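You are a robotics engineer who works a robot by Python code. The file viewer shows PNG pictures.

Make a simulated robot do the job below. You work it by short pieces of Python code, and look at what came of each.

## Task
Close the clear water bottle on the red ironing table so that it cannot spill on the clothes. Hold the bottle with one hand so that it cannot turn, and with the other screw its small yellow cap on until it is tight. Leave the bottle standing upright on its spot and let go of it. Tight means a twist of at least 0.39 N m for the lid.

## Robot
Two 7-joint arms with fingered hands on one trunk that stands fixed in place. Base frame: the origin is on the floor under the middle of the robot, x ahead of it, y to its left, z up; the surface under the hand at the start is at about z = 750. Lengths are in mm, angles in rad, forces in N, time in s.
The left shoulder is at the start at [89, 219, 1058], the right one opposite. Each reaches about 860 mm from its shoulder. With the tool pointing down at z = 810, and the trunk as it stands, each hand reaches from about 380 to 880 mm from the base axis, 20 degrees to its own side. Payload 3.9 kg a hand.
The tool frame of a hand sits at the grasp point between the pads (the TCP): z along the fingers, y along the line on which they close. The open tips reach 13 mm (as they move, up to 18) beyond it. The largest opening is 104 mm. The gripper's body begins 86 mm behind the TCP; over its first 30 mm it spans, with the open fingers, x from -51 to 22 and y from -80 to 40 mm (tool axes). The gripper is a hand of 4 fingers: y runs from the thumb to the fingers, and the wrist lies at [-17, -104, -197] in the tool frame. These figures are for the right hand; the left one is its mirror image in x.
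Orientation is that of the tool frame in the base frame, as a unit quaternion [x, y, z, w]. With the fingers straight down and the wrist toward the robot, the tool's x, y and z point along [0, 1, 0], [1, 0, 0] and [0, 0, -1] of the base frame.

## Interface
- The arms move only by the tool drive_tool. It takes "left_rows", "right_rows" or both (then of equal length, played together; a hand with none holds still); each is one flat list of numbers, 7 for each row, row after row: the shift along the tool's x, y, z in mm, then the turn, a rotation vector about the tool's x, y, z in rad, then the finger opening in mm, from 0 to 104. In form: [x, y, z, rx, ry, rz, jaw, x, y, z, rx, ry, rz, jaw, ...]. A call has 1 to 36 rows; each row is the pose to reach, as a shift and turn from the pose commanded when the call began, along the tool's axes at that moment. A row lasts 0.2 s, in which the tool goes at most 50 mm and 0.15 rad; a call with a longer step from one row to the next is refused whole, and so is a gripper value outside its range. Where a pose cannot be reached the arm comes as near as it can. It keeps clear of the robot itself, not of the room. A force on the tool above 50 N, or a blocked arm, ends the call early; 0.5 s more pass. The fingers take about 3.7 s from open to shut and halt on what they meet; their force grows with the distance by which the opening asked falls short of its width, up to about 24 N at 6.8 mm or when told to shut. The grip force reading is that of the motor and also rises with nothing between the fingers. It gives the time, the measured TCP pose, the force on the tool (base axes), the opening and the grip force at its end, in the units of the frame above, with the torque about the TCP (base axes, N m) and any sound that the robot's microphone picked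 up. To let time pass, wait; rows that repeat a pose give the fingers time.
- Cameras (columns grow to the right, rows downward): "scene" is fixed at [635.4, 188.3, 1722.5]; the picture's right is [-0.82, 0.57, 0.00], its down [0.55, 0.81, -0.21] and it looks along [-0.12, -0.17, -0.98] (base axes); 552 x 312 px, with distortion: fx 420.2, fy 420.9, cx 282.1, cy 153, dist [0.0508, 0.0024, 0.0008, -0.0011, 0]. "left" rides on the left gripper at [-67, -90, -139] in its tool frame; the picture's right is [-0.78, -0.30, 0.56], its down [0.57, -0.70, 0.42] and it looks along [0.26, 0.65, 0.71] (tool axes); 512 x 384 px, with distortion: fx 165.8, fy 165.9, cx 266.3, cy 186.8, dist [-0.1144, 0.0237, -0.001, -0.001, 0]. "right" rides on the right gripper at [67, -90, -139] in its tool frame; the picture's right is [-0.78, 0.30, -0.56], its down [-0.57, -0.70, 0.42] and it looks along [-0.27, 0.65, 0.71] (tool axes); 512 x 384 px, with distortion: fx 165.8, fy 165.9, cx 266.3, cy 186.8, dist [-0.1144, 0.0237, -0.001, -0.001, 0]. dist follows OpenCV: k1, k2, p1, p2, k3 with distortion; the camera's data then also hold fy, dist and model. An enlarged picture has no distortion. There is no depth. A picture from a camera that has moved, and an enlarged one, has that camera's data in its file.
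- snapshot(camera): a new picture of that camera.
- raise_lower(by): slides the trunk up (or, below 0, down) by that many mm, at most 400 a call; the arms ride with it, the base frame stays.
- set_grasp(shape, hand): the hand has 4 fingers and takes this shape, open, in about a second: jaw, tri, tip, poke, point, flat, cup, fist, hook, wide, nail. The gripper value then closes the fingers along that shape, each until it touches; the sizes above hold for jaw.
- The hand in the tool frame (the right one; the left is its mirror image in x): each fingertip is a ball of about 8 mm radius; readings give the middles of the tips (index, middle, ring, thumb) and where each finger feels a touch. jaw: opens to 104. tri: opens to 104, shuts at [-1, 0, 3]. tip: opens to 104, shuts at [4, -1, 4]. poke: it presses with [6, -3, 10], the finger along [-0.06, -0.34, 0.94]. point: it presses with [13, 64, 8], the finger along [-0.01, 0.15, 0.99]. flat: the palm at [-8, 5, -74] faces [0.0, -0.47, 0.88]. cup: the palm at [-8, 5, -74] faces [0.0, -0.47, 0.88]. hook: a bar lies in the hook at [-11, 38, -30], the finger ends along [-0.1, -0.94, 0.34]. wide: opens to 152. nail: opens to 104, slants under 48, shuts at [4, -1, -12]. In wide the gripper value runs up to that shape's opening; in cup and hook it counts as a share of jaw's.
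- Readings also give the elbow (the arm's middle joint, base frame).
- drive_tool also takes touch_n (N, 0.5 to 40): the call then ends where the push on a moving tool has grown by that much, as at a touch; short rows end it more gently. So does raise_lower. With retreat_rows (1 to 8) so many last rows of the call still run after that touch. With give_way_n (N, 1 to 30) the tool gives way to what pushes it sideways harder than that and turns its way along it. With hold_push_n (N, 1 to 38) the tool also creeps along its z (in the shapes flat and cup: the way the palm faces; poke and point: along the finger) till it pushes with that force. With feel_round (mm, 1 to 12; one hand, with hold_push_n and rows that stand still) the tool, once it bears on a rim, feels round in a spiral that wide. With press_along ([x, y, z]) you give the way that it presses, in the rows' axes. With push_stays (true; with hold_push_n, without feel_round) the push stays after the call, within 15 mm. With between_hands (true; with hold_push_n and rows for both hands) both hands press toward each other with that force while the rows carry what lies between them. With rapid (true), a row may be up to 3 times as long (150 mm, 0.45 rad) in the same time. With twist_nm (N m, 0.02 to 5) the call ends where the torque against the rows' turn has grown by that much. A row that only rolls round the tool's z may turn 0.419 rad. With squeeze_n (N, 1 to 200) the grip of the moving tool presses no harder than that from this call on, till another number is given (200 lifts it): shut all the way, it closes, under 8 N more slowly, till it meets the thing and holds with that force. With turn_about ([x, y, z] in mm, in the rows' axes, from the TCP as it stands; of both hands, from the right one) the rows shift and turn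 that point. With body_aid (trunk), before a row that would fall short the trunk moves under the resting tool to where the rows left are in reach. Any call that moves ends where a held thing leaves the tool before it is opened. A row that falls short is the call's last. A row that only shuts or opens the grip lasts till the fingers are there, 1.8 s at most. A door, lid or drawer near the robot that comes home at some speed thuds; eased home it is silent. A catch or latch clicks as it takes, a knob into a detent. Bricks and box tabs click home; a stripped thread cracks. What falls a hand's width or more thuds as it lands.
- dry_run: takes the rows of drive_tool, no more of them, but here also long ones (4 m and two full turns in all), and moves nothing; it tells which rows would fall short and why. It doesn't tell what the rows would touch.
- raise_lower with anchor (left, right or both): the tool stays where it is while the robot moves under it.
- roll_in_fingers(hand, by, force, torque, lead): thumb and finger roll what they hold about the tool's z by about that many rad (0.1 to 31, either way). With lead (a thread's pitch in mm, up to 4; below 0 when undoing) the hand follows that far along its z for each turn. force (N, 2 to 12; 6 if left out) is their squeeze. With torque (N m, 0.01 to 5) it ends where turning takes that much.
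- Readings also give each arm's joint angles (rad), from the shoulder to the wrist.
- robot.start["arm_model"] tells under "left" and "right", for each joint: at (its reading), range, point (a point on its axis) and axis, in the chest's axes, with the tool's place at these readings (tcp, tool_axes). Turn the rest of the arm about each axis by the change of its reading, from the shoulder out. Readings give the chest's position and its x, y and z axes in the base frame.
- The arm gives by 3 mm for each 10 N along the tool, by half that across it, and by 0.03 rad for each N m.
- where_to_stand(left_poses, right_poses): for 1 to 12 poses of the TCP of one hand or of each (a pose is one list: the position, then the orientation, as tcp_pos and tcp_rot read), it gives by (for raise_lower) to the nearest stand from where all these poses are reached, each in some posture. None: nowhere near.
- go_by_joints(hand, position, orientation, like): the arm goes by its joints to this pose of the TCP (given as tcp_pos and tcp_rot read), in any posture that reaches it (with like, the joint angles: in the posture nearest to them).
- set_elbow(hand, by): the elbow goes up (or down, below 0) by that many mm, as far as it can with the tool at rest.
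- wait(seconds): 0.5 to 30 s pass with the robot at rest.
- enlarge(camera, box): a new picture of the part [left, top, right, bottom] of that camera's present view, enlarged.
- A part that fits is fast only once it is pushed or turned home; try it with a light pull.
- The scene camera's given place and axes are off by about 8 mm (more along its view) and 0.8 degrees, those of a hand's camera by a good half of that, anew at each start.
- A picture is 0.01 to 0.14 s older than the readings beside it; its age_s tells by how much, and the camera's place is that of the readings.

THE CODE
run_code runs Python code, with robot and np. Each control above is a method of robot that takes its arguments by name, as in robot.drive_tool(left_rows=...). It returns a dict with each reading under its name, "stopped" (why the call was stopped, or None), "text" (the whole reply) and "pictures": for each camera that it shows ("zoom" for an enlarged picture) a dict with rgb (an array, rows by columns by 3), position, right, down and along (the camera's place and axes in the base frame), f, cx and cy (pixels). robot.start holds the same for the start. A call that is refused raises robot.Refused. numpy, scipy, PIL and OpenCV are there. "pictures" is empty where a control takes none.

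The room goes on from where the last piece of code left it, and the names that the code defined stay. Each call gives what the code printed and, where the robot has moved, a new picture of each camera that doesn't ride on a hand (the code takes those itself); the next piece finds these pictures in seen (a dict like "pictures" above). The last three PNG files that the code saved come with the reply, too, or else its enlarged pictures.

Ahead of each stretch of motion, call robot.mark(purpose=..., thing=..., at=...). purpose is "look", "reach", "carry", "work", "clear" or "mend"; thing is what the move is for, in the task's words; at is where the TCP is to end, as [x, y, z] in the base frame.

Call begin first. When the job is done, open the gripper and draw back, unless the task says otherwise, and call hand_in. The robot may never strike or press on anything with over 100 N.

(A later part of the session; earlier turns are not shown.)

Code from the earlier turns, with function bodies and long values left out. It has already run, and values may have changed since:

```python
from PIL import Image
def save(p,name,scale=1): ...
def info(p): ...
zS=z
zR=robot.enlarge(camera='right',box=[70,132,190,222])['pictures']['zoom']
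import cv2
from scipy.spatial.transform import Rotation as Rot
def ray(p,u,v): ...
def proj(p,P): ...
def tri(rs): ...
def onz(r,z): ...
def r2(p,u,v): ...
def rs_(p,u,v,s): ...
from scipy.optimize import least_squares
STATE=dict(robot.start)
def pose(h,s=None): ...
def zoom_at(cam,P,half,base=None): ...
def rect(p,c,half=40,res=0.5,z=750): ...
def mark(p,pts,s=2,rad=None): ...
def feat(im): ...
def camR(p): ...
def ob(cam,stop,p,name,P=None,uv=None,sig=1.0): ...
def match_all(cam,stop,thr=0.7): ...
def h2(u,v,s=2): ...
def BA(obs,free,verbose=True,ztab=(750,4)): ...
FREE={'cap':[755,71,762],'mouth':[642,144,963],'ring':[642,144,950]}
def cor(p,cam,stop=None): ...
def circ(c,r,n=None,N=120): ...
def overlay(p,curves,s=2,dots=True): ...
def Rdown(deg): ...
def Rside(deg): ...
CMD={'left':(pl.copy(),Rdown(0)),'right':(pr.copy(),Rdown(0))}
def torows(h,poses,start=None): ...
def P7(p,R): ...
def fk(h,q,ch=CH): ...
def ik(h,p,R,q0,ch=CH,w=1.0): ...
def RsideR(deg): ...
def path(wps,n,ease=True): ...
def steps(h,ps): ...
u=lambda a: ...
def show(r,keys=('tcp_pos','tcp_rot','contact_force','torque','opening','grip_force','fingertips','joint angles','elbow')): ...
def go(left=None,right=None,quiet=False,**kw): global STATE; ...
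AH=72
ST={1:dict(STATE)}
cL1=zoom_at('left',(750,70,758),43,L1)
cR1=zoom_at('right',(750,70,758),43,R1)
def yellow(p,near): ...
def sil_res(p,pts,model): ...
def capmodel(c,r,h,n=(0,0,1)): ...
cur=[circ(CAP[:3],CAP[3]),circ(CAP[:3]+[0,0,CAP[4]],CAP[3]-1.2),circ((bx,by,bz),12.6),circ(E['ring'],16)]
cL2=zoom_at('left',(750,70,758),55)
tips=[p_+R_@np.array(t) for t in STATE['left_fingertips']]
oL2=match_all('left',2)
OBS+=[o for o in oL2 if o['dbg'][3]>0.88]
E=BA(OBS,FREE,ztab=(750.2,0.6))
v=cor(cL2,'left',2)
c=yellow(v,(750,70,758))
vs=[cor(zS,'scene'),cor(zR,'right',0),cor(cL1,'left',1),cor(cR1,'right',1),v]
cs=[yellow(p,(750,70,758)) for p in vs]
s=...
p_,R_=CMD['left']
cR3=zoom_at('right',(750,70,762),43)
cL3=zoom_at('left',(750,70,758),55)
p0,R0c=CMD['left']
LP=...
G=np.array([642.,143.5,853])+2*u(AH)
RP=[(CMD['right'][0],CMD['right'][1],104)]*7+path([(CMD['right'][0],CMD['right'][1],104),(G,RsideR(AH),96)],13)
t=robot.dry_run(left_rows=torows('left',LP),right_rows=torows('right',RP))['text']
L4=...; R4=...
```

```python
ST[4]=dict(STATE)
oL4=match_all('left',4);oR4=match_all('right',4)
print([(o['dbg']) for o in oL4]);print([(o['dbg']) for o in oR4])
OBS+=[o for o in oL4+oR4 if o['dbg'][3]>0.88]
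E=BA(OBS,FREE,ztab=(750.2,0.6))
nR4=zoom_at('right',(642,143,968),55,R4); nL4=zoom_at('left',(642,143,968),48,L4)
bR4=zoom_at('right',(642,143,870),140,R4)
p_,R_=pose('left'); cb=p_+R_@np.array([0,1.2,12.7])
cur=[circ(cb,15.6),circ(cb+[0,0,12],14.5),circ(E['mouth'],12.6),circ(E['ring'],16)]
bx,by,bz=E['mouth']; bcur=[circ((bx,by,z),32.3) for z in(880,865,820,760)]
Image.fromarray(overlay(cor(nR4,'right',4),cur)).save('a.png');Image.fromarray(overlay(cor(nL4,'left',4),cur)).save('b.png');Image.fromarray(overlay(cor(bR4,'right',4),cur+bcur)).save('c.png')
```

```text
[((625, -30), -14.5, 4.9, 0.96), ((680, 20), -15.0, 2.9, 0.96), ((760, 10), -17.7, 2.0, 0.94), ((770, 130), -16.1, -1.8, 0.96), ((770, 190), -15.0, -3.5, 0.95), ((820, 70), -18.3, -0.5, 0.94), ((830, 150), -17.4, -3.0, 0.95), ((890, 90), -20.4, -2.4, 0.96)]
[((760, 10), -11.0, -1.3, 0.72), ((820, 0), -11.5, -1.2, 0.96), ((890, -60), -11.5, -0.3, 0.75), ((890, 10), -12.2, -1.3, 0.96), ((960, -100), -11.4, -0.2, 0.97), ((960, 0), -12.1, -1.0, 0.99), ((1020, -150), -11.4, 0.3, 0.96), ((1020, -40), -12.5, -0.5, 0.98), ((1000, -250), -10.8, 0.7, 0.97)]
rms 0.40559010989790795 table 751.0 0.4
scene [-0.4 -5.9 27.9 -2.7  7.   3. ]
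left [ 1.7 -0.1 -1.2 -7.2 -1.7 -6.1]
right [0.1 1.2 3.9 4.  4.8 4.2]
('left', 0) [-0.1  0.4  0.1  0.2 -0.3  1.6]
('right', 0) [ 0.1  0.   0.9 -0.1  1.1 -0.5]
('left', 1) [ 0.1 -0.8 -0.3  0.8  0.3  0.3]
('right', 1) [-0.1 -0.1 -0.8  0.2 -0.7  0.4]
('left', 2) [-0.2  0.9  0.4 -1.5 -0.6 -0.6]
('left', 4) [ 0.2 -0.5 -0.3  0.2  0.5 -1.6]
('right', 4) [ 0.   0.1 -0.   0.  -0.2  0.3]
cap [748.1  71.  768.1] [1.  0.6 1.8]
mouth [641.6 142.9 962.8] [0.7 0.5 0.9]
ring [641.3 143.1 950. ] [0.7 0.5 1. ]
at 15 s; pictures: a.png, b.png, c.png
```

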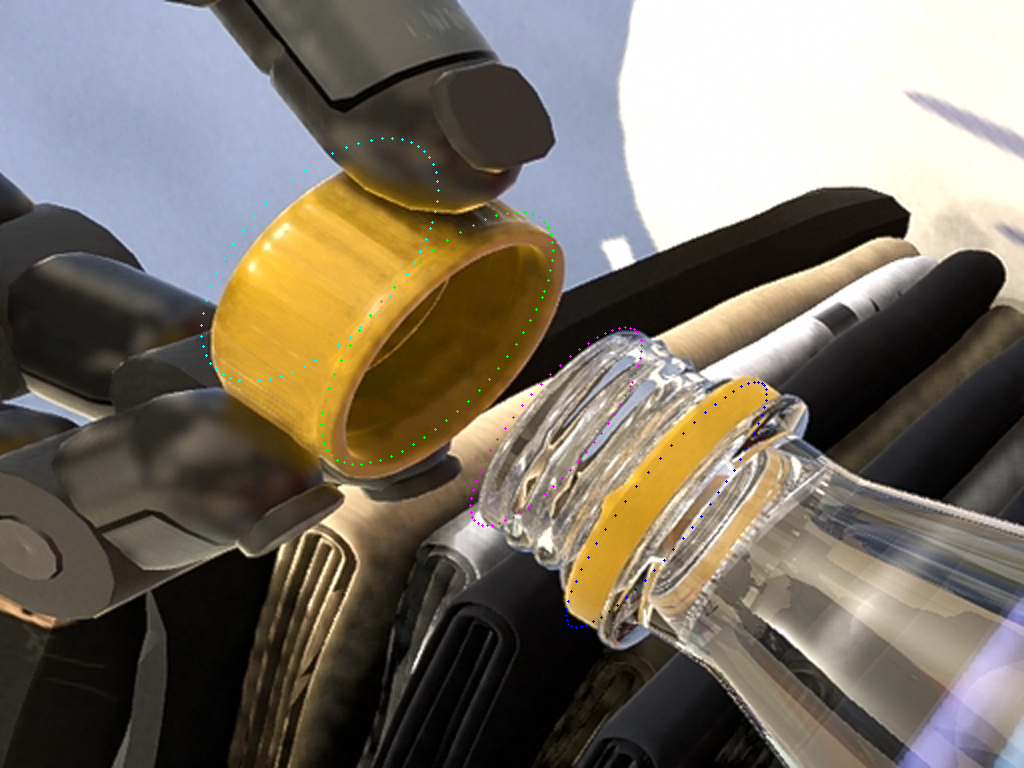

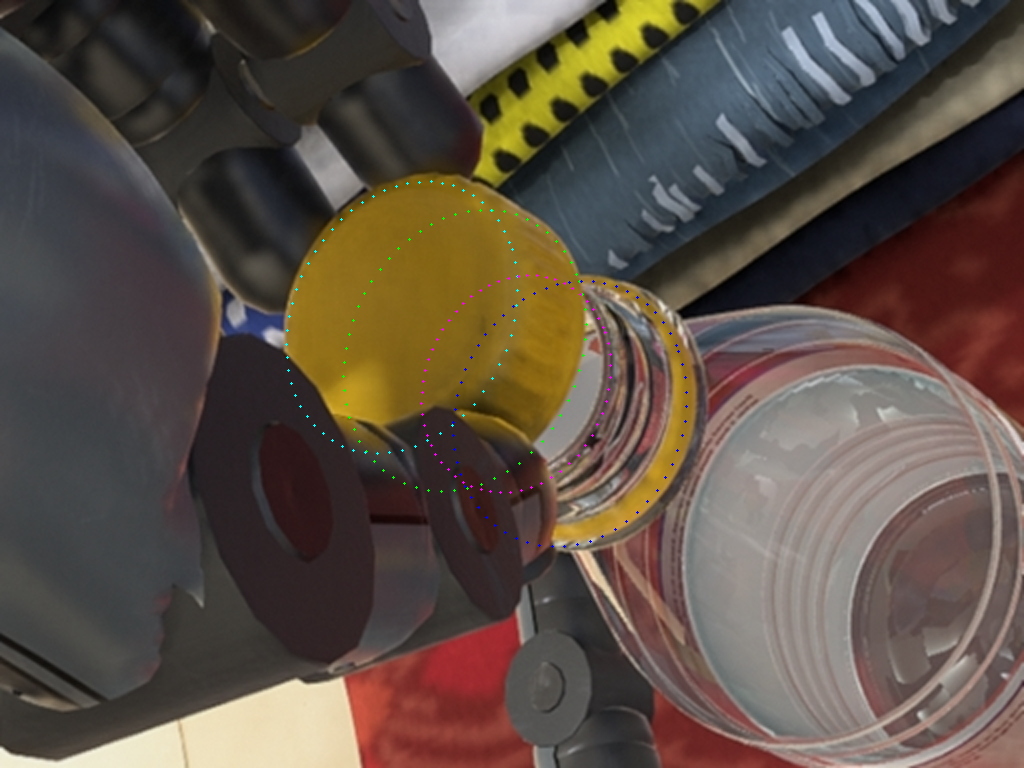

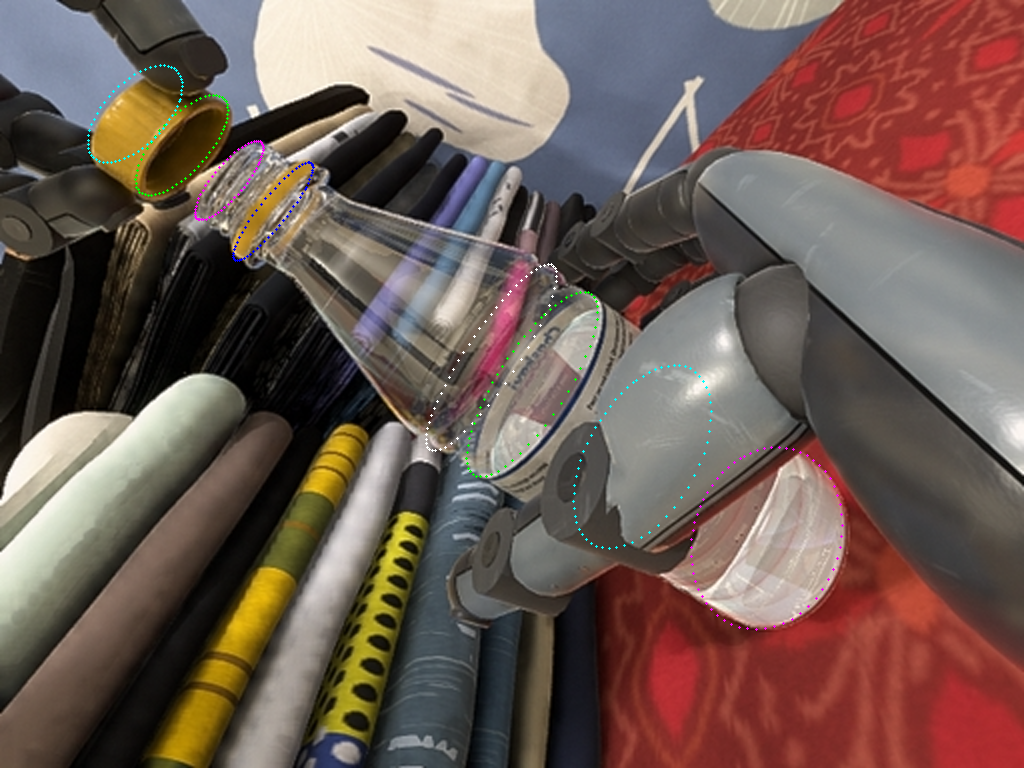

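```python
CMD['right']=pose('right'); pR,RR=CMD['right']
tp=pR+RR@np.array([-1.0,-1.2,0])
robot.mark(purpose='reach',thing='clear water bottle',at=[float(v) for v in tp.round()])
r=go(right=[(tp,RR,84),(tp,RR,72),(tp,RR,50),(tp,RR,50)],squeeze_n=16)
R5=robot.snapshot(camera='right')['pictures']['right'];L5=robot.snapshot(camera='left')['pictures']['left']
nR5=zoom_at('right',(642,143,968),55,R5); nL5=zoom_at('left',(642,143,968),48,L5)
bR5=zoom_at('right',(642,143,870),140,R5)
Image.fromarray(overlay(cor(nR5,'right',4),cur)).save('a.png');Image.fromarray(overlay(cor(nL5,'left',4),cur)).save('b.png');Image.fromarray(overlay(cor(bR5,'right',4),cur+bcur)).save('c.png')
```

```text
STOPPED: None
time: 17.6
left_tcp_pos: [642.8, 141.3, 988.8]
left_tcp_rot: [-0.016, 1.0, 0.001, 0.0]
left_contact_force: [0.2, 0.1, 0.1]
left_mean force: [0.21, 0.21, -0.04]
left_torque: [0.02, 0.02, 0.03]
left_opening: 25.0
left_grip_force: 10.4
left_shape: tri
left_fingertips: [[-9.1, 20.8, 3.7], [11.1, 19.6, 3.3], [30.2, -4.2, -64.0], [-1.4, -20.0, 3.0]]
left_touch: [[-6.2, 16.1, 3.5], [8.1, 13.9, 3.0], -, [-0.2, -14.3, 2.2]]
left_joint angles: [1.906, 0.665, -1.63, 1.278, 1.644, -2.002, 2.463]
left_elbow: [355.6, 263.5, 1179.7]
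right_tcp_pos: [642.7, 144.8, 851.8]
right_tcp_rot: [0.573, 0.414, 0.571, -0.417]
right_contact_force: [0.7, 0.3, 0.0]
right_mean force: [0.63, -0.03, 0.04]
right_torque: [-0.03, -0.01, -0.01]
right_opening: 54.4
right_grip_force: 15.9
right_shape: jaw
right_fingertips: [[10.4, 34.2, 4.7], [-11.4, 36.6, 5.0], [-32.1, 35.6, 1.0], [-0.4, -36.0, 3.2]]
right_touch: [[9.8, 30.2, 4.1], [-10.7, 30.2, 3.3], [-33.6, 30.0, 1.3], [-0.6, -29.4, 2.6]]
right_joint angles: [0.438, 0.119, -0.459, 1.405, -2.527, 0.159, -1.871]
right_elbow: [223.0, -231.7, 792.9]
right joints allow a turn about the tool's z of: [0.349, -1.745]
trunk travel left (down, up): [-497.0, 443.0]
chest position: [-0.7, 0.5, 1043.8]
chest axes: [[1.0, 0.0, -0.0003], [0.0, 1.0, 0.0], [0.0003, 0.0, 1.0]]
at 18 s; pictures: scene, a.png, b.png, c.png
```

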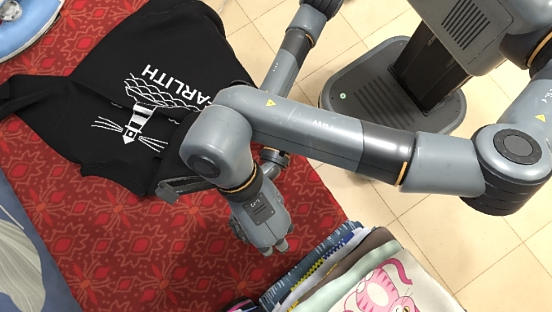

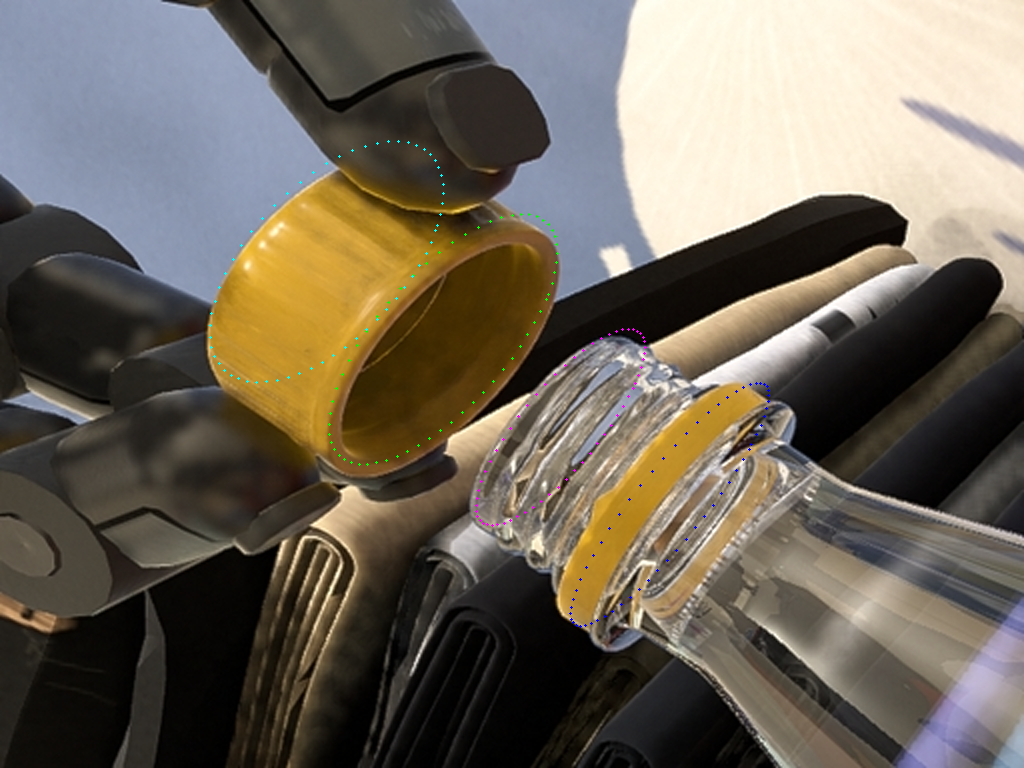

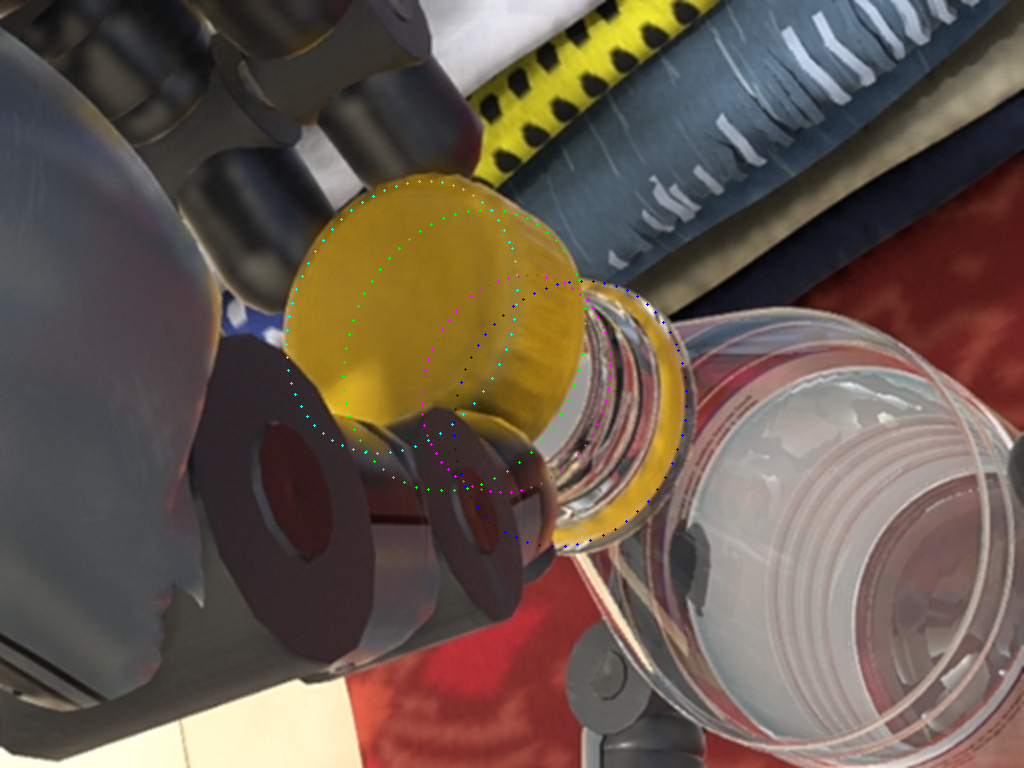

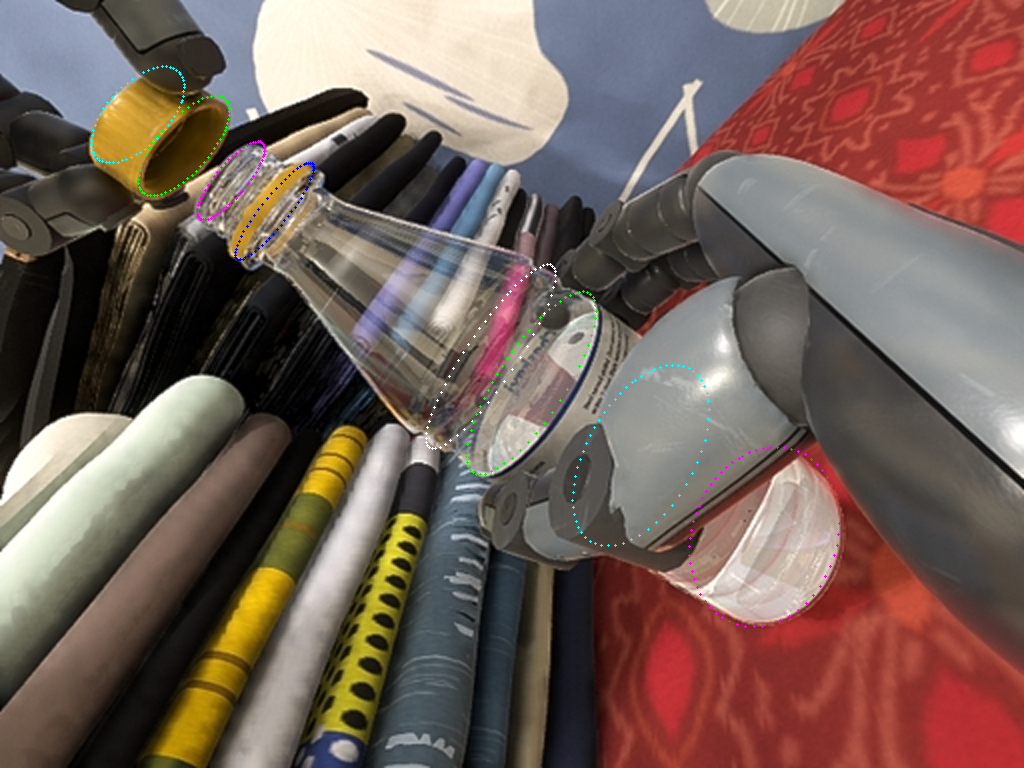

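```python
ST[5]=dict(STATE)
vR=cor(nR5,'right',4); vL=cor(nL5,'left',4)
def ymask(p):
    im=p['rgb'].astype(float); return ((im[...,1]>0.5*im[...,0])&(im[...,1]<0.88*im[...,0])&(im[...,2]<0.5*im[...,1])&(im[...,0]>85)).astype(np.uint8)
from scipy.ndimage import map_coordinates
def snap(p,pts2,c2,rng=3):
    # move hand-picked points (2x px) to the nearest colour edge, along the line from centre c2
    im=cv2.GaussianBlur(p['rgb'].astype(np.float32),(0,0),0.8); out=[]
    for q in pts2:
        q=np.array(h2(*q)); d=q-np.array(h2(*c2)); d/=np.linalg.norm(d); s=np.arange(-rng,rng+.01,.1)
        P=q+np.outer(s,d); v=np.stack([map_coordinates(im[...,k],[P[:,1],P[:,0]],order=3) for k in range(3)],1)
        g=np.linalg.norm(np.gradient(v,axis=0),axis=1); out.append(P[np.argmax(g)])
    return np.array(out)
silR=snap(vR,[(320,177),(290,197),(260,227),(235,262),(215,303),(208,340),(215,372),(335,470),(360,478),(390,473),(420,458),(460,428),(495,394),(525,355),(548,315),(559,275),(553,243),(530,221),(510,209)],(385,325))
inR=snap(vR,[(343,430),(352,382),(385,327),(440,275),(490,248),(525,244),(548,266),(544,305),(510,365),(460,420),(410,452),(375,461),(352,452)],(445,352))
silL=snap(vL,[(287,345),(288,310),(300,267),(325,226),(360,194),(395,179),(430,173),(465,177),(500,196),(530,216),(560,243),(578,282),(583,325),(574,370),(556,410),(541,432),(300,378),(315,398)],(435,330))
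def nrm(x): n=np.array([x[0],x[1],1.]); return n/np.linalg.norm(n)
def f(x):
    n=nrm(x[3:5]); m=capmodel(x[:3],x[5],x[6],n); m2=m+np.array([0,0,x[8]])
    return np.concatenate([sil_res(vR,silR,m)-.5,sil_res(vR,inR,circ(x[:3],x[7],n))-.5,sil_res(vL,silL,m2)-.5,[x[8]/1.0]])
s=least_squares(f,[642.5,142.5,976,0.01,0.01,15.6,12,13.5,0.1],loss='soft_l1'); print(s.x.round(3),np.abs(s.fun).mean(),np.degrees(s.x[3:5])); CP=s.x
ringR=snap(vR,[(557,600),(562,572),(578,535),(612,488),(640,455),(675,420),(705,397),(730,384),(750,387),(765,400),(570,618),(588,627)],(665,510))
ringL=snap(vL,[(605,287),(635,303),(662,335),(677,375),(680,410),(670,460),(645,502),(615,530),(585,542),(562,543)],(565,415))
mouR=snap(vR,[(471,503),(476,475),(495,435),(525,397),(560,364),(590,344),(615,337),(632,341)],(560,440))
def g(x):
    m=np.vstack([circ(x[:3],x[3]),circ(x[:3]+[0,0,-3],x[3])])
    return np.concatenate([sil_res(vR,ringR,m)-.5,sil_res(vL,ringL,m+[0,0,CP[8]])-.5,sil_res(vR,mouR,circ([x[0],x[1],x[4]],x[5]))-.5])
s=least_squares(g,[640,143,951,15.6,962.5,12.6],loss='soft_l1'); print(s.x.round(2),np.abs(s.fun).mean()); NK=s.x
n=nrm(CP[3:5])
cur=[circ(CP[:3],CP[5],n),circ(CP[:3]+n*CP[6],CP[5]-1.2,n),circ([NK[0],NK[1],NK[4]],NK[5]),circ(NK[:3],NK[3]),circ(CP[:3],CP[7],n)]
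for v,nm,P,dz in((vR,'a.png',[silR,inR,ringR,mouR],0),(vL,'b.png',[silL,ringL],CP[8])):
    im=overlay(v,[c+[0,0,dz] for c in cur])
    for q in np.vstack(P): cv2.circle(im,tuple(int(round(t)) for t in (q+.5)*2-.5),3,(255,0,0),1)
    Image.fromarray(im).save(nm)
p_,R_=pose('left'); print('cap in tool',R_.T@(CP[:3]-p_),R_.T@n)
```

```text
[ 6.42511e+02  1.43950e+02  9.75311e+02  2.80000e-02  2.00000e-03
  1.54910e+01  1.25140e+01  1.37920e+01 -2.81000e-01] 1.008520042825821 [1.62333593 0.12623013]
[640.87 143.26 951.77  15.55 963.24  12.21] 0.7846754746369698
cap in tool [ 0.20443448  2.63100195 13.49428971] [-0.02840906  0.00329375 -0.99959095]
at 18 s; pictures: a.png, b.png
```

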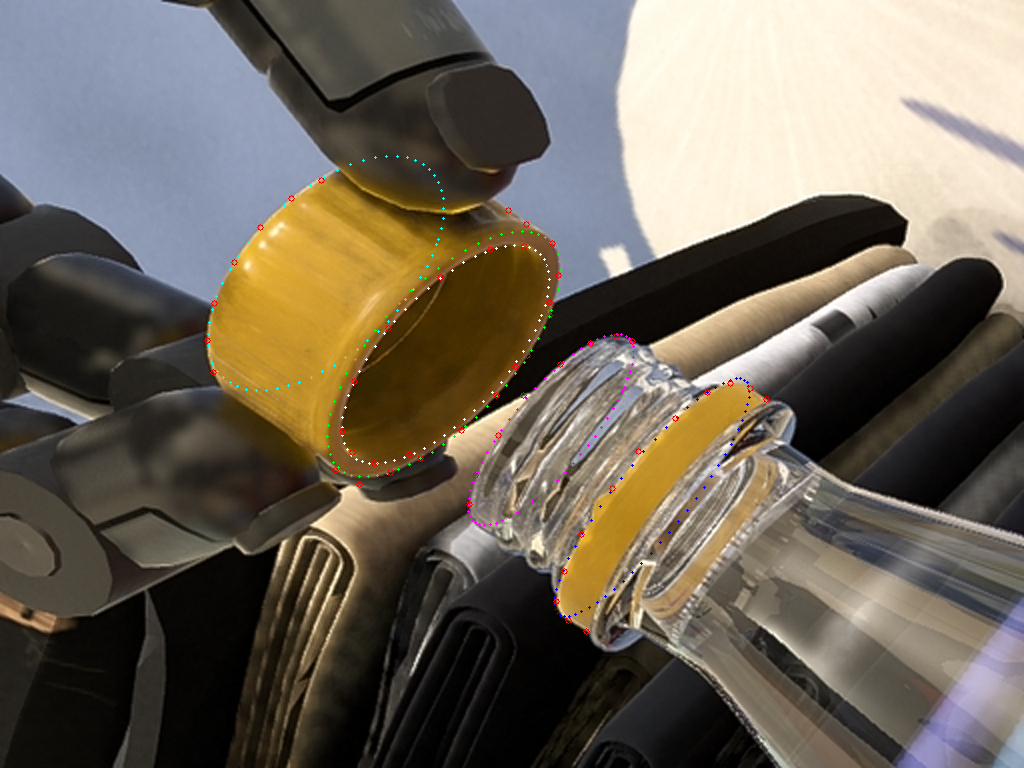

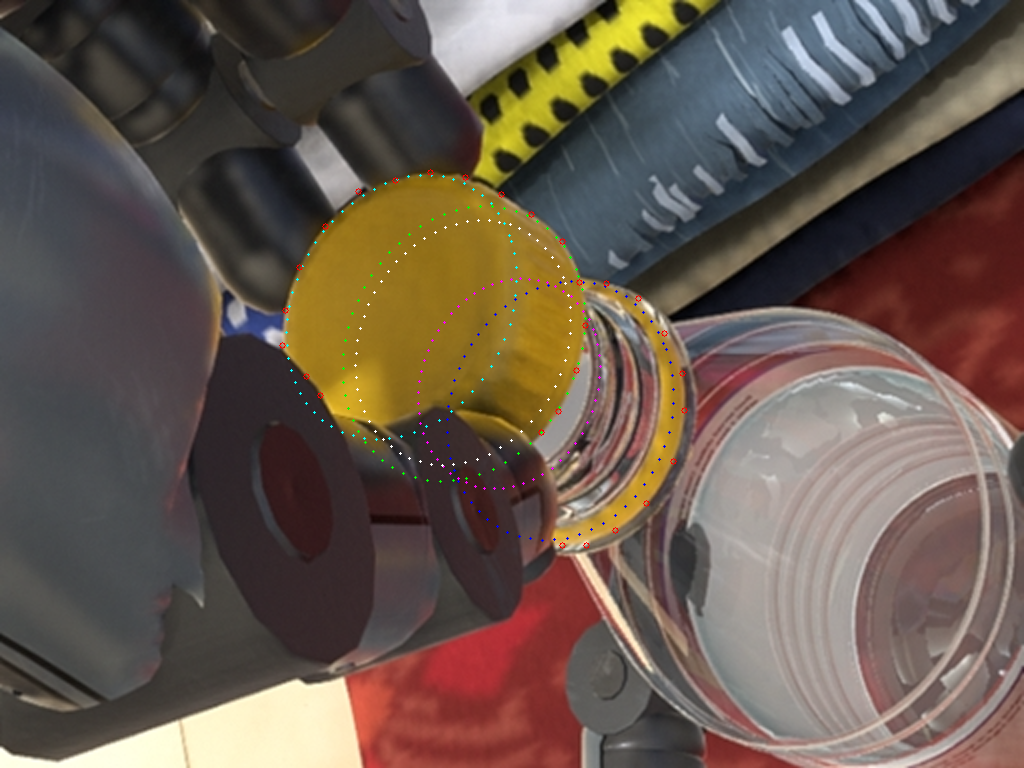

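```python
def cap2(c,n,r0,r1,r2_,h):
    c=np.array(c); return np.vstack([circ(c,r0,n),circ(c+n*1.0,r1,n),circ(c+n*2.0,r1,n),circ(c+n*(h-1.0),r2_,n),circ(c+n*h,r2_-1.0,n)])
def f2(x):
    n=nrm(x[3:5]/100); m=cap2(x[:3]+[642,143,975],n,x[5],x[9],x[10],x[6]); m2=m+np.array([0,0,x[8]])
    return np.concatenate([sil_res(vR,silR,m)-.5,sil_res(vR,inR,circ(x[:3]+[642,143,975],x[7],n))-.5,sil_res(vL,silL,m2)-.5,[x[8]/1.0]])
def numjac(f,h=0.02):
    return lambda x: np.stack([(f(x+h*e)-f(x-h*e))/(2*h) for e in np.eye(len(x))],1)
s=least_squares(f2,np.array([.5,.9,.3,2.8,.2,15.2,12.3,13.8,0,15.7,15.3]),jac=numjac(f2),loss='soft_l1'); print(s.x.round(2),np.abs(s.fun).mean()); print(s.fun.round(1)); C2=s.x
f3=lambda x: sil_res(vR,inR,circ(x[:3]+[642,143,975],13.8,nrm(x[3:5]/100)))-.5
s=least_squares(f3,np.array([.5,.9,.3,2.8,.2]),jac=numjac(f3),loss='soft_l1'); print(s.x.round(2),np.abs(s.fun).mean())
zz=zoom_at('right',(642,143,975),43,R5); save(zz,'a.png',2.5)
```

```text
[ 5.800e-01  1.090e+00  3.900e-01  2.610e+00 -1.000e-02  1.567e+01
  1.283e+01  1.383e+01 -8.000e-02  1.565e+01  1.482e+01] 0.915880080292097
[-0.7  0.1  0.  -0.4 -0.2  0.8  0.6  0.4  3.1 -0.4 -0.6 -0.  -0.3 -0.3
 -0.2 -1.  -0.2 -0.7  0.5 -0.6  0.   0.   0.3  0.7  0.1  0.2  2.3  0.9
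  0.5 -0.4 -0.2 -2.1  1.5  1.1  0.5  0.   1.6 -1.8 -0.9  0.2  0.9 -0.3
  0.  -0.9 -0.1 -0.   0.7  0.7 -7.1 -9.2 -0.1]
[1.38 1.5  0.64 3.77 0.55] 0.3928043010895564
at 18 s; pictures: a.png
```

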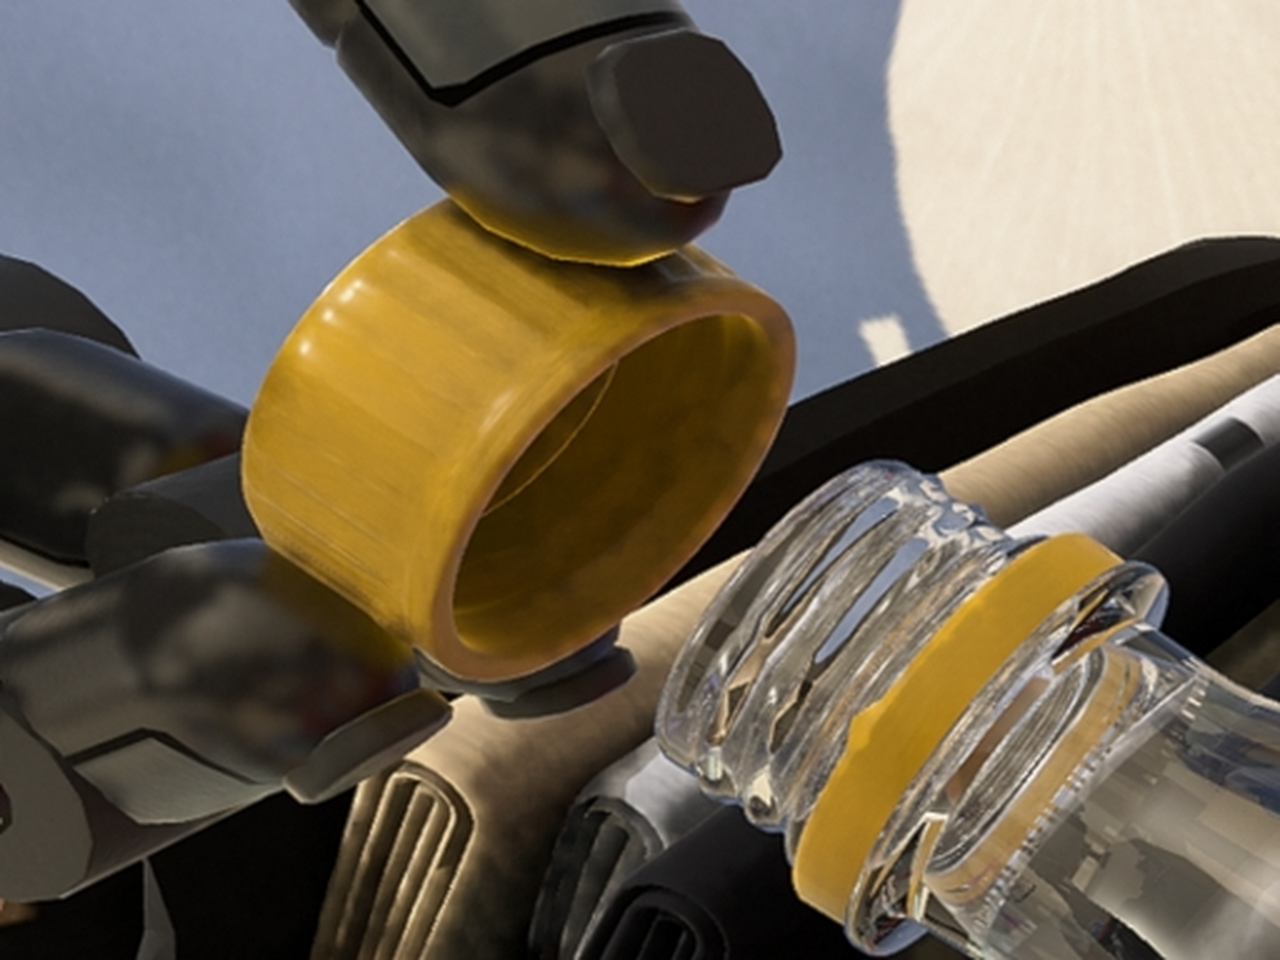

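```python
p_,R_=pose('left'); CMD['left']=(p_,R_)
cw=np.array([642.55,144.0,975.35]); nw=nrm([0.028,0.001])
cT=R_.T@(cw-p_); nT=R_.T@nw
AX=nrm([-0.004,0.0])
dR=Rot.from_rotvec(np.cross(nw,AX)).as_matrix(); R1c=dR@R_
tgt=np.array([640.87,143.26,964.8])-R1c@cT
robot.mark(purpose='carry',thing='small yellow cap',at=[641,141,972])
ps=path([(p_,R_,20),(tgt,R1c,20)],4)
r=go(ps,quiet=True)
def brief(r):
    print('STOP',r['stopped'],r['time'])
    for h in('left','right'):
        print(h,*[f"{k}={r.get(h+'_'+k)}" for k in('tcp_pos','tcp_rot','contact_force','mean force','torque','opening','grip_force')])
        print('   ',r.get(h+'_fingertips'),r.get(h+'_touch'))
    print([l for l in r['text'].split('\n') if not l.startswith(('left_','right_','chest','time','trunk'))])
brief(r); print(tgt)
def look(tag=None):
    global nR,nL
    nR=zoom_at('right',(641,143,960),48); nL=zoom_at('left',(641,143,960),48)
    p,R=pose('left'); c=p+R@cT; n=R@nT
    cu=[circ(c,15.6,n),circ(c+n*12.5,14,n),circ([NK[0],NK[1],NK[4]],NK[5]),circ(NK[:3],NK[3])]
    print('cap by fk',c.round(1),n.round(3))
    Image.fromarray(overlay(cor(nR,'right',4),cu)).save('a.png');Image.fromarray(overlay(cor(nL,'left',4),cu)).save('b.png')
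look()
```

```text
STOP None 18.7
left tcp_pos=[640.3, 139.9, 978.6] tcp_rot=[-0.015, 1.0, -0.001, 0.015] contact_force=[-0.4, -1.0, -0.1] mean force=None torque=[0.0, -0.01, -0.04] opening=25.0 grip_force=9.9
    [[-9.1, 20.8, 3.7], [11.1, 19.6, 3.3], [30.2, -4.2, -64.0], [-1.4, -20.0, 3.0]] [[-7.2, 16.0, 2.6], [8.4, 14.0, 3.2], None, [-0.5, -14.0, 3.3]]
right tcp_pos=[642.6, 144.8, 851.8] tcp_rot=[0.572, 0.415, 0.572, -0.416] contact_force=[0.4, -0.2, 0.6] mean force=None torque=[-0.03, -0.01, 0.01] opening=54.4 grip_force=14.9
    [[10.4, 34.2, 4.7], [-11.4, 36.6, 5.0], [-32.1, 35.6, 1.0], [-0.4, -36.0, 3.2]] [[10.1, 29.8, 3.9], [-11.0, 29.6, 3.9], [-33.6, 29.9, 1.1], [0.6, -29.4, 2.4]]
["left joints allow a turn about the tool's z of: [4.014, -0.524]"]
[640.6897718  140.54655517 978.24841013]
cap by fk [640.5 142.6 965.1] [-0.002  0.004  1.   ]
at 19 s; pictures: scene, a.png, b.png
```

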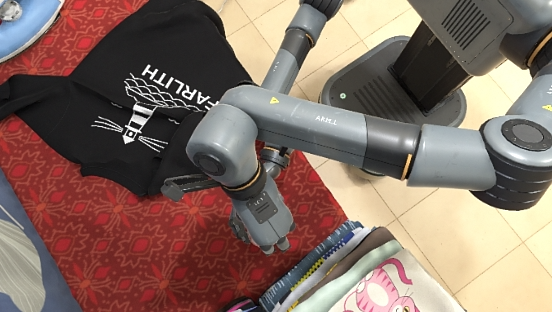

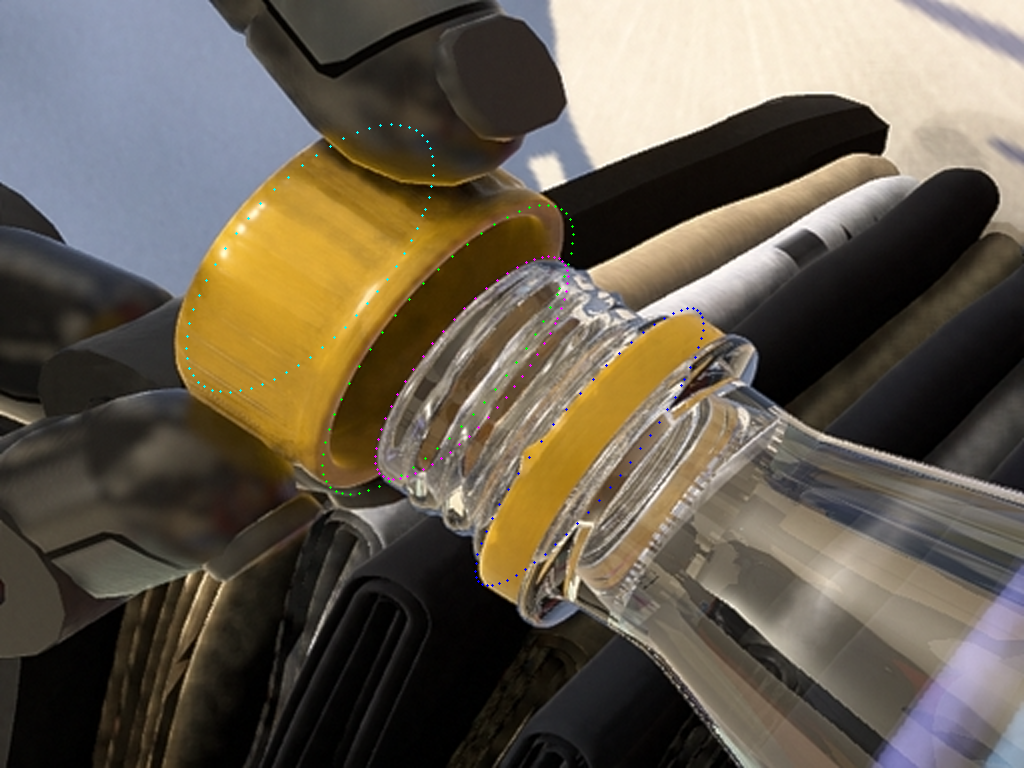

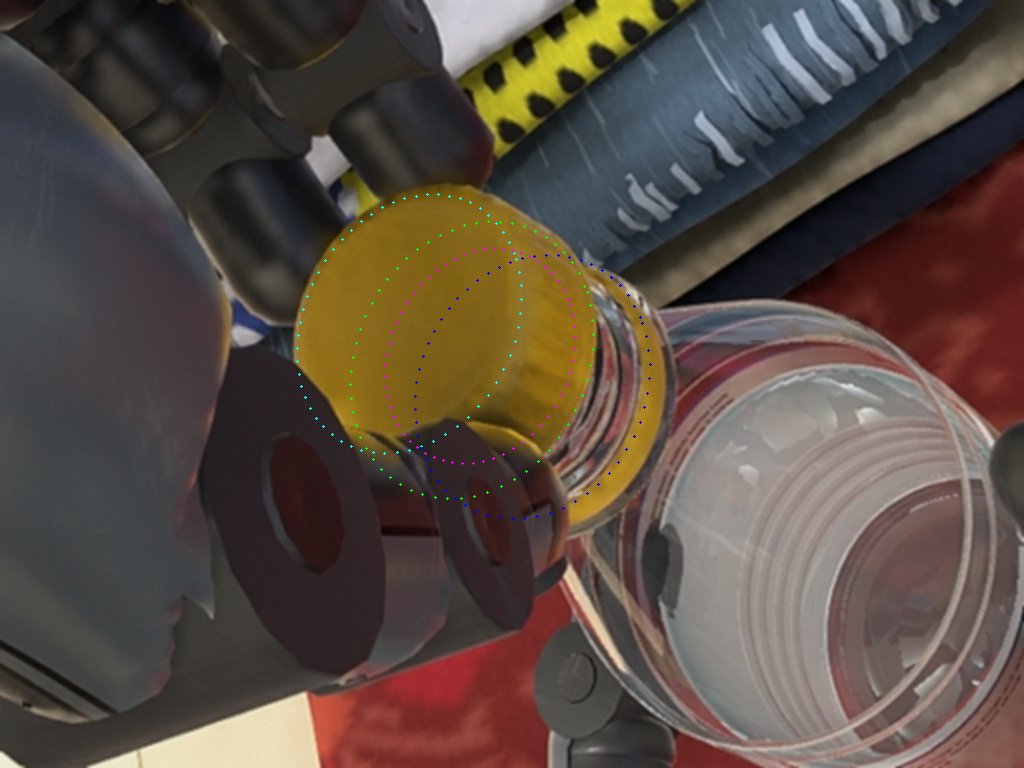

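```python
p0,R0c=CMD['left']
r=go([(p0+np.array([0.3,0.2,0])-AX*d,R0c,20) for d in np.arange(1.5,13.1,1.15)],touch_n=3,quiet=True)
brief(r); look()
```

```text
STOP stopped in row 10 (left hand): the force on the tool changed by as much as was asked; the commanded pose now lies on the row's line, as far along as the tool got 21.3
left tcp_pos=[640.3, 139.5, 968.4] tcp_rot=[-0.015, 1.0, 0.0, 0.014] contact_force=[-0.8, 0.3, 1.8] mean force=None torque=[0.0, 0.03, 0.01] opening=24.4 grip_force=12.3
    [[-9.1, 20.8, 3.7], [11.1, 19.6, 3.3], [30.2, -4.2, -64.0], [0.5, -20.0, 2.2]] [[-6.4, 16.7, 3.4], [7.2, 13.7, 2.9], None, [-0.6, -12.8, 2.5]]
right tcp_pos=[642.7, 144.8, 851.6] tcp_rot=[0.572, 0.415, 0.572, -0.416] contact_force=[0.2, -0.6, 0.4] mean force=None torque=[-0.01, -0.03, 0.01] opening=53.8 grip_force=13.4
    [[10.4, 34.2, 4.7], [-11.4, 36.6, 5.0], [-32.1, 35.6, 1.0], [-0.4, -36.0, 3.2]] [[10.5, 29.8, 4.5], [-10.0, 29.8, 3.9], [-33.2, 30.4, 0.9], [-0.1, -30.2, 3.2]]
["left joints allow a turn about the tool's z of: [4.014, -0.698]", "stopped in row 10 (left hand): the force on the tool changed by as much as was asked; the commanded pose now lies on the row's line, as far along as the tool got"]
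cap by fk [640.4 142.2 954.9] [-0.     0.003  1.   ]
at 21 s; pictures: scene, a.png, b.png
```

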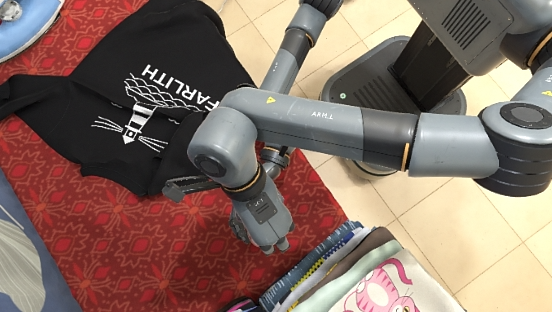

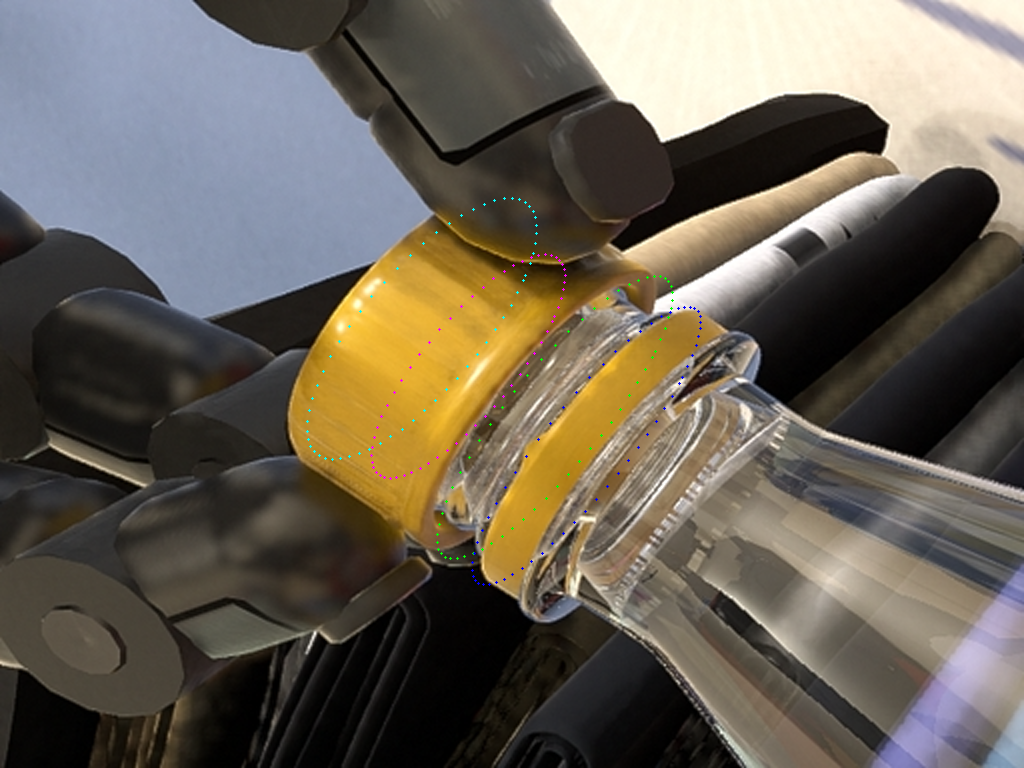

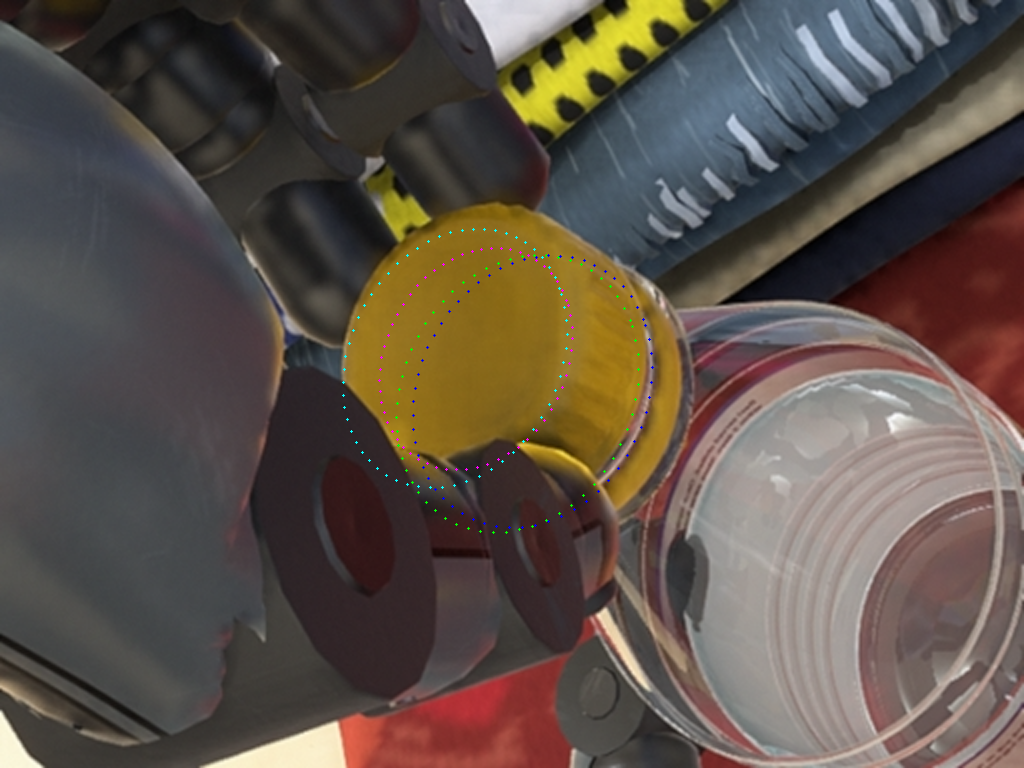

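```python
def turn_path(p,R,c,ang,n,jaw,axis=None,ease=0.35):
    axis=AX if axis is None else axis
    t=np.arange(1,n+1)/n; t=(1-ease)*t+ease*(3*t**2-2*t**3); out=[]
    for s in t:
        Q=Rot.from_rotvec(axis*ang*s).as_matrix(); out.append((c+Q@(p-c),Q@R,jaw))
    return out
CMD['left']=pose('left'); p_,R_=CMD['left']
c=p_+R_@np.array([-0.2,2.0,5])
ps=turn_path(p_,R_,c,-np.radians(184),26,20)
print(steps('left',ps)); t=robot.dry_run(left_rows=torows('left',ps))['text'];print(t)
if t.startswith('every'):
    robot.mark(purpose='work',thing='small yellow cap',at=[float(v) for v in ps[-1][0].round()])
    r=go(ps,hold_push_n=4,twist_nm=0.25,quiet=True); brief(r); print(r['left_joint angles'],r['chest position']); look()
```

```text
(np.float64(0.3), np.float64(0.145))
left hand would fall short: row 26 (row 26: joint 6 at its end (1 is at the shoulder); short by 1.0 mm and 2.356 rad; another posture of the arm reaches the last pose; with body_aid the robot looks for a place from which the rows are in reach)
left fingertips at the last pose, as now bent (base frame): [[630.0, 124.0, 965.0], [651.0, 125.0, 965.0], [671.0, 147.0, 1032.0], [641.0, 165.0, 966.0]]
at 21 s; pictures: scene
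```

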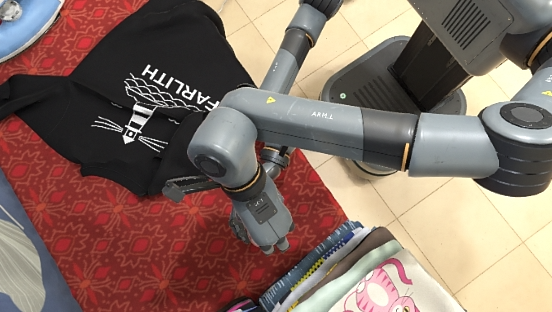

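```python
def torows(h,poses,start=None):
    p0,R0_=start or CMD[h]; out=[]; prev=np.zeros(3)
    for p,R,j in poses:
        v=Rot.from_matrix(R0_.T@R).as_rotvec(); a=np.linalg.norm(v)
        if a>1e-6:
            w=v*(a-2*np.pi)/a
            if np.linalg.norm(w-prev)<np.linalg.norm(v-prev): v=w
        prev=v; out+=list(R0_.T@(np.array(p)-p0))+list(v)+[j]
    return [float(v) for v in out]
ps=turn_path(p_,R_,c,-np.radians(184),26,20)
t=robot.dry_run(left_rows=torows('left',ps))['text'];print(t)
if t.startswith('every'):
    robot.mark(purpose='work',thing='small yellow cap',at=[float(v) for v in ps[-1][0].round()])
    r=go(ps,hold_push_n=4,twist_nm=0.25,quiet=True); brief(r); print(r['left_joint angles'],r['chest position']); look()
```

```text
every row is in reach
left fingertips at the last pose, as now bent (base frame): [[630.0, 124.0, 965.0], [651.0, 125.0, 965.0], [671.0, 147.0, 1032.0], [641.0, 165.0, 966.0]]
STOP None 26.9
left tcp_pos=[641.0, 144.6, 966.2] tcp_rot=[1.0, -0.017, -0.006, 0.002] contact_force=[1.6, 1.0, 4.1] mean force=None torque=[-0.04, 0.03, 0.02] opening=25.4 grip_force=13.8
    [[-9.1, 20.8, 3.7], [11.1, 19.6, 3.3], [30.2, -4.2, -64.0], [0.5, -20.0, 2.2]] [[-7.2, 15.7, 3.1], [7.6, 13.6, 1.8], None, [-0.3, -14.3, 1.5]]
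right tcp_pos=[642.2, 144.5, 851.9] tcp_rot=[0.573, 0.415, 0.572, -0.415] contact_force=[-0.6, -1.0, 1.0] mean force=None torque=[-0.02, -0.03, -0.03] opening=54.2 grip_force=14.3
    [[10.4, 34.2, 4.7], [-11.0, 34.7, 4.3], [-32.1, 35.6, 1.0], [-0.4, -36.9, 3.4]] [[10.2, 27.9, 3.7], [-11.3, 29.4, 3.9], [-33.5, 29.7, 1.2], [-0.8, -31.3, 2.7]]
["left joints allow a turn about the tool's z of: [0.698, -3.665]"]
[1.606, 0.977, -1.251, 1.192, 2.295, -1.412, -1.03] [-1.3, 0.4, 1044.4]
cap by fk [640.9 141.9 952.8] [-0.016  0.003  1.   ]
at 27 s; pictures: scene, a.png, b.png
```

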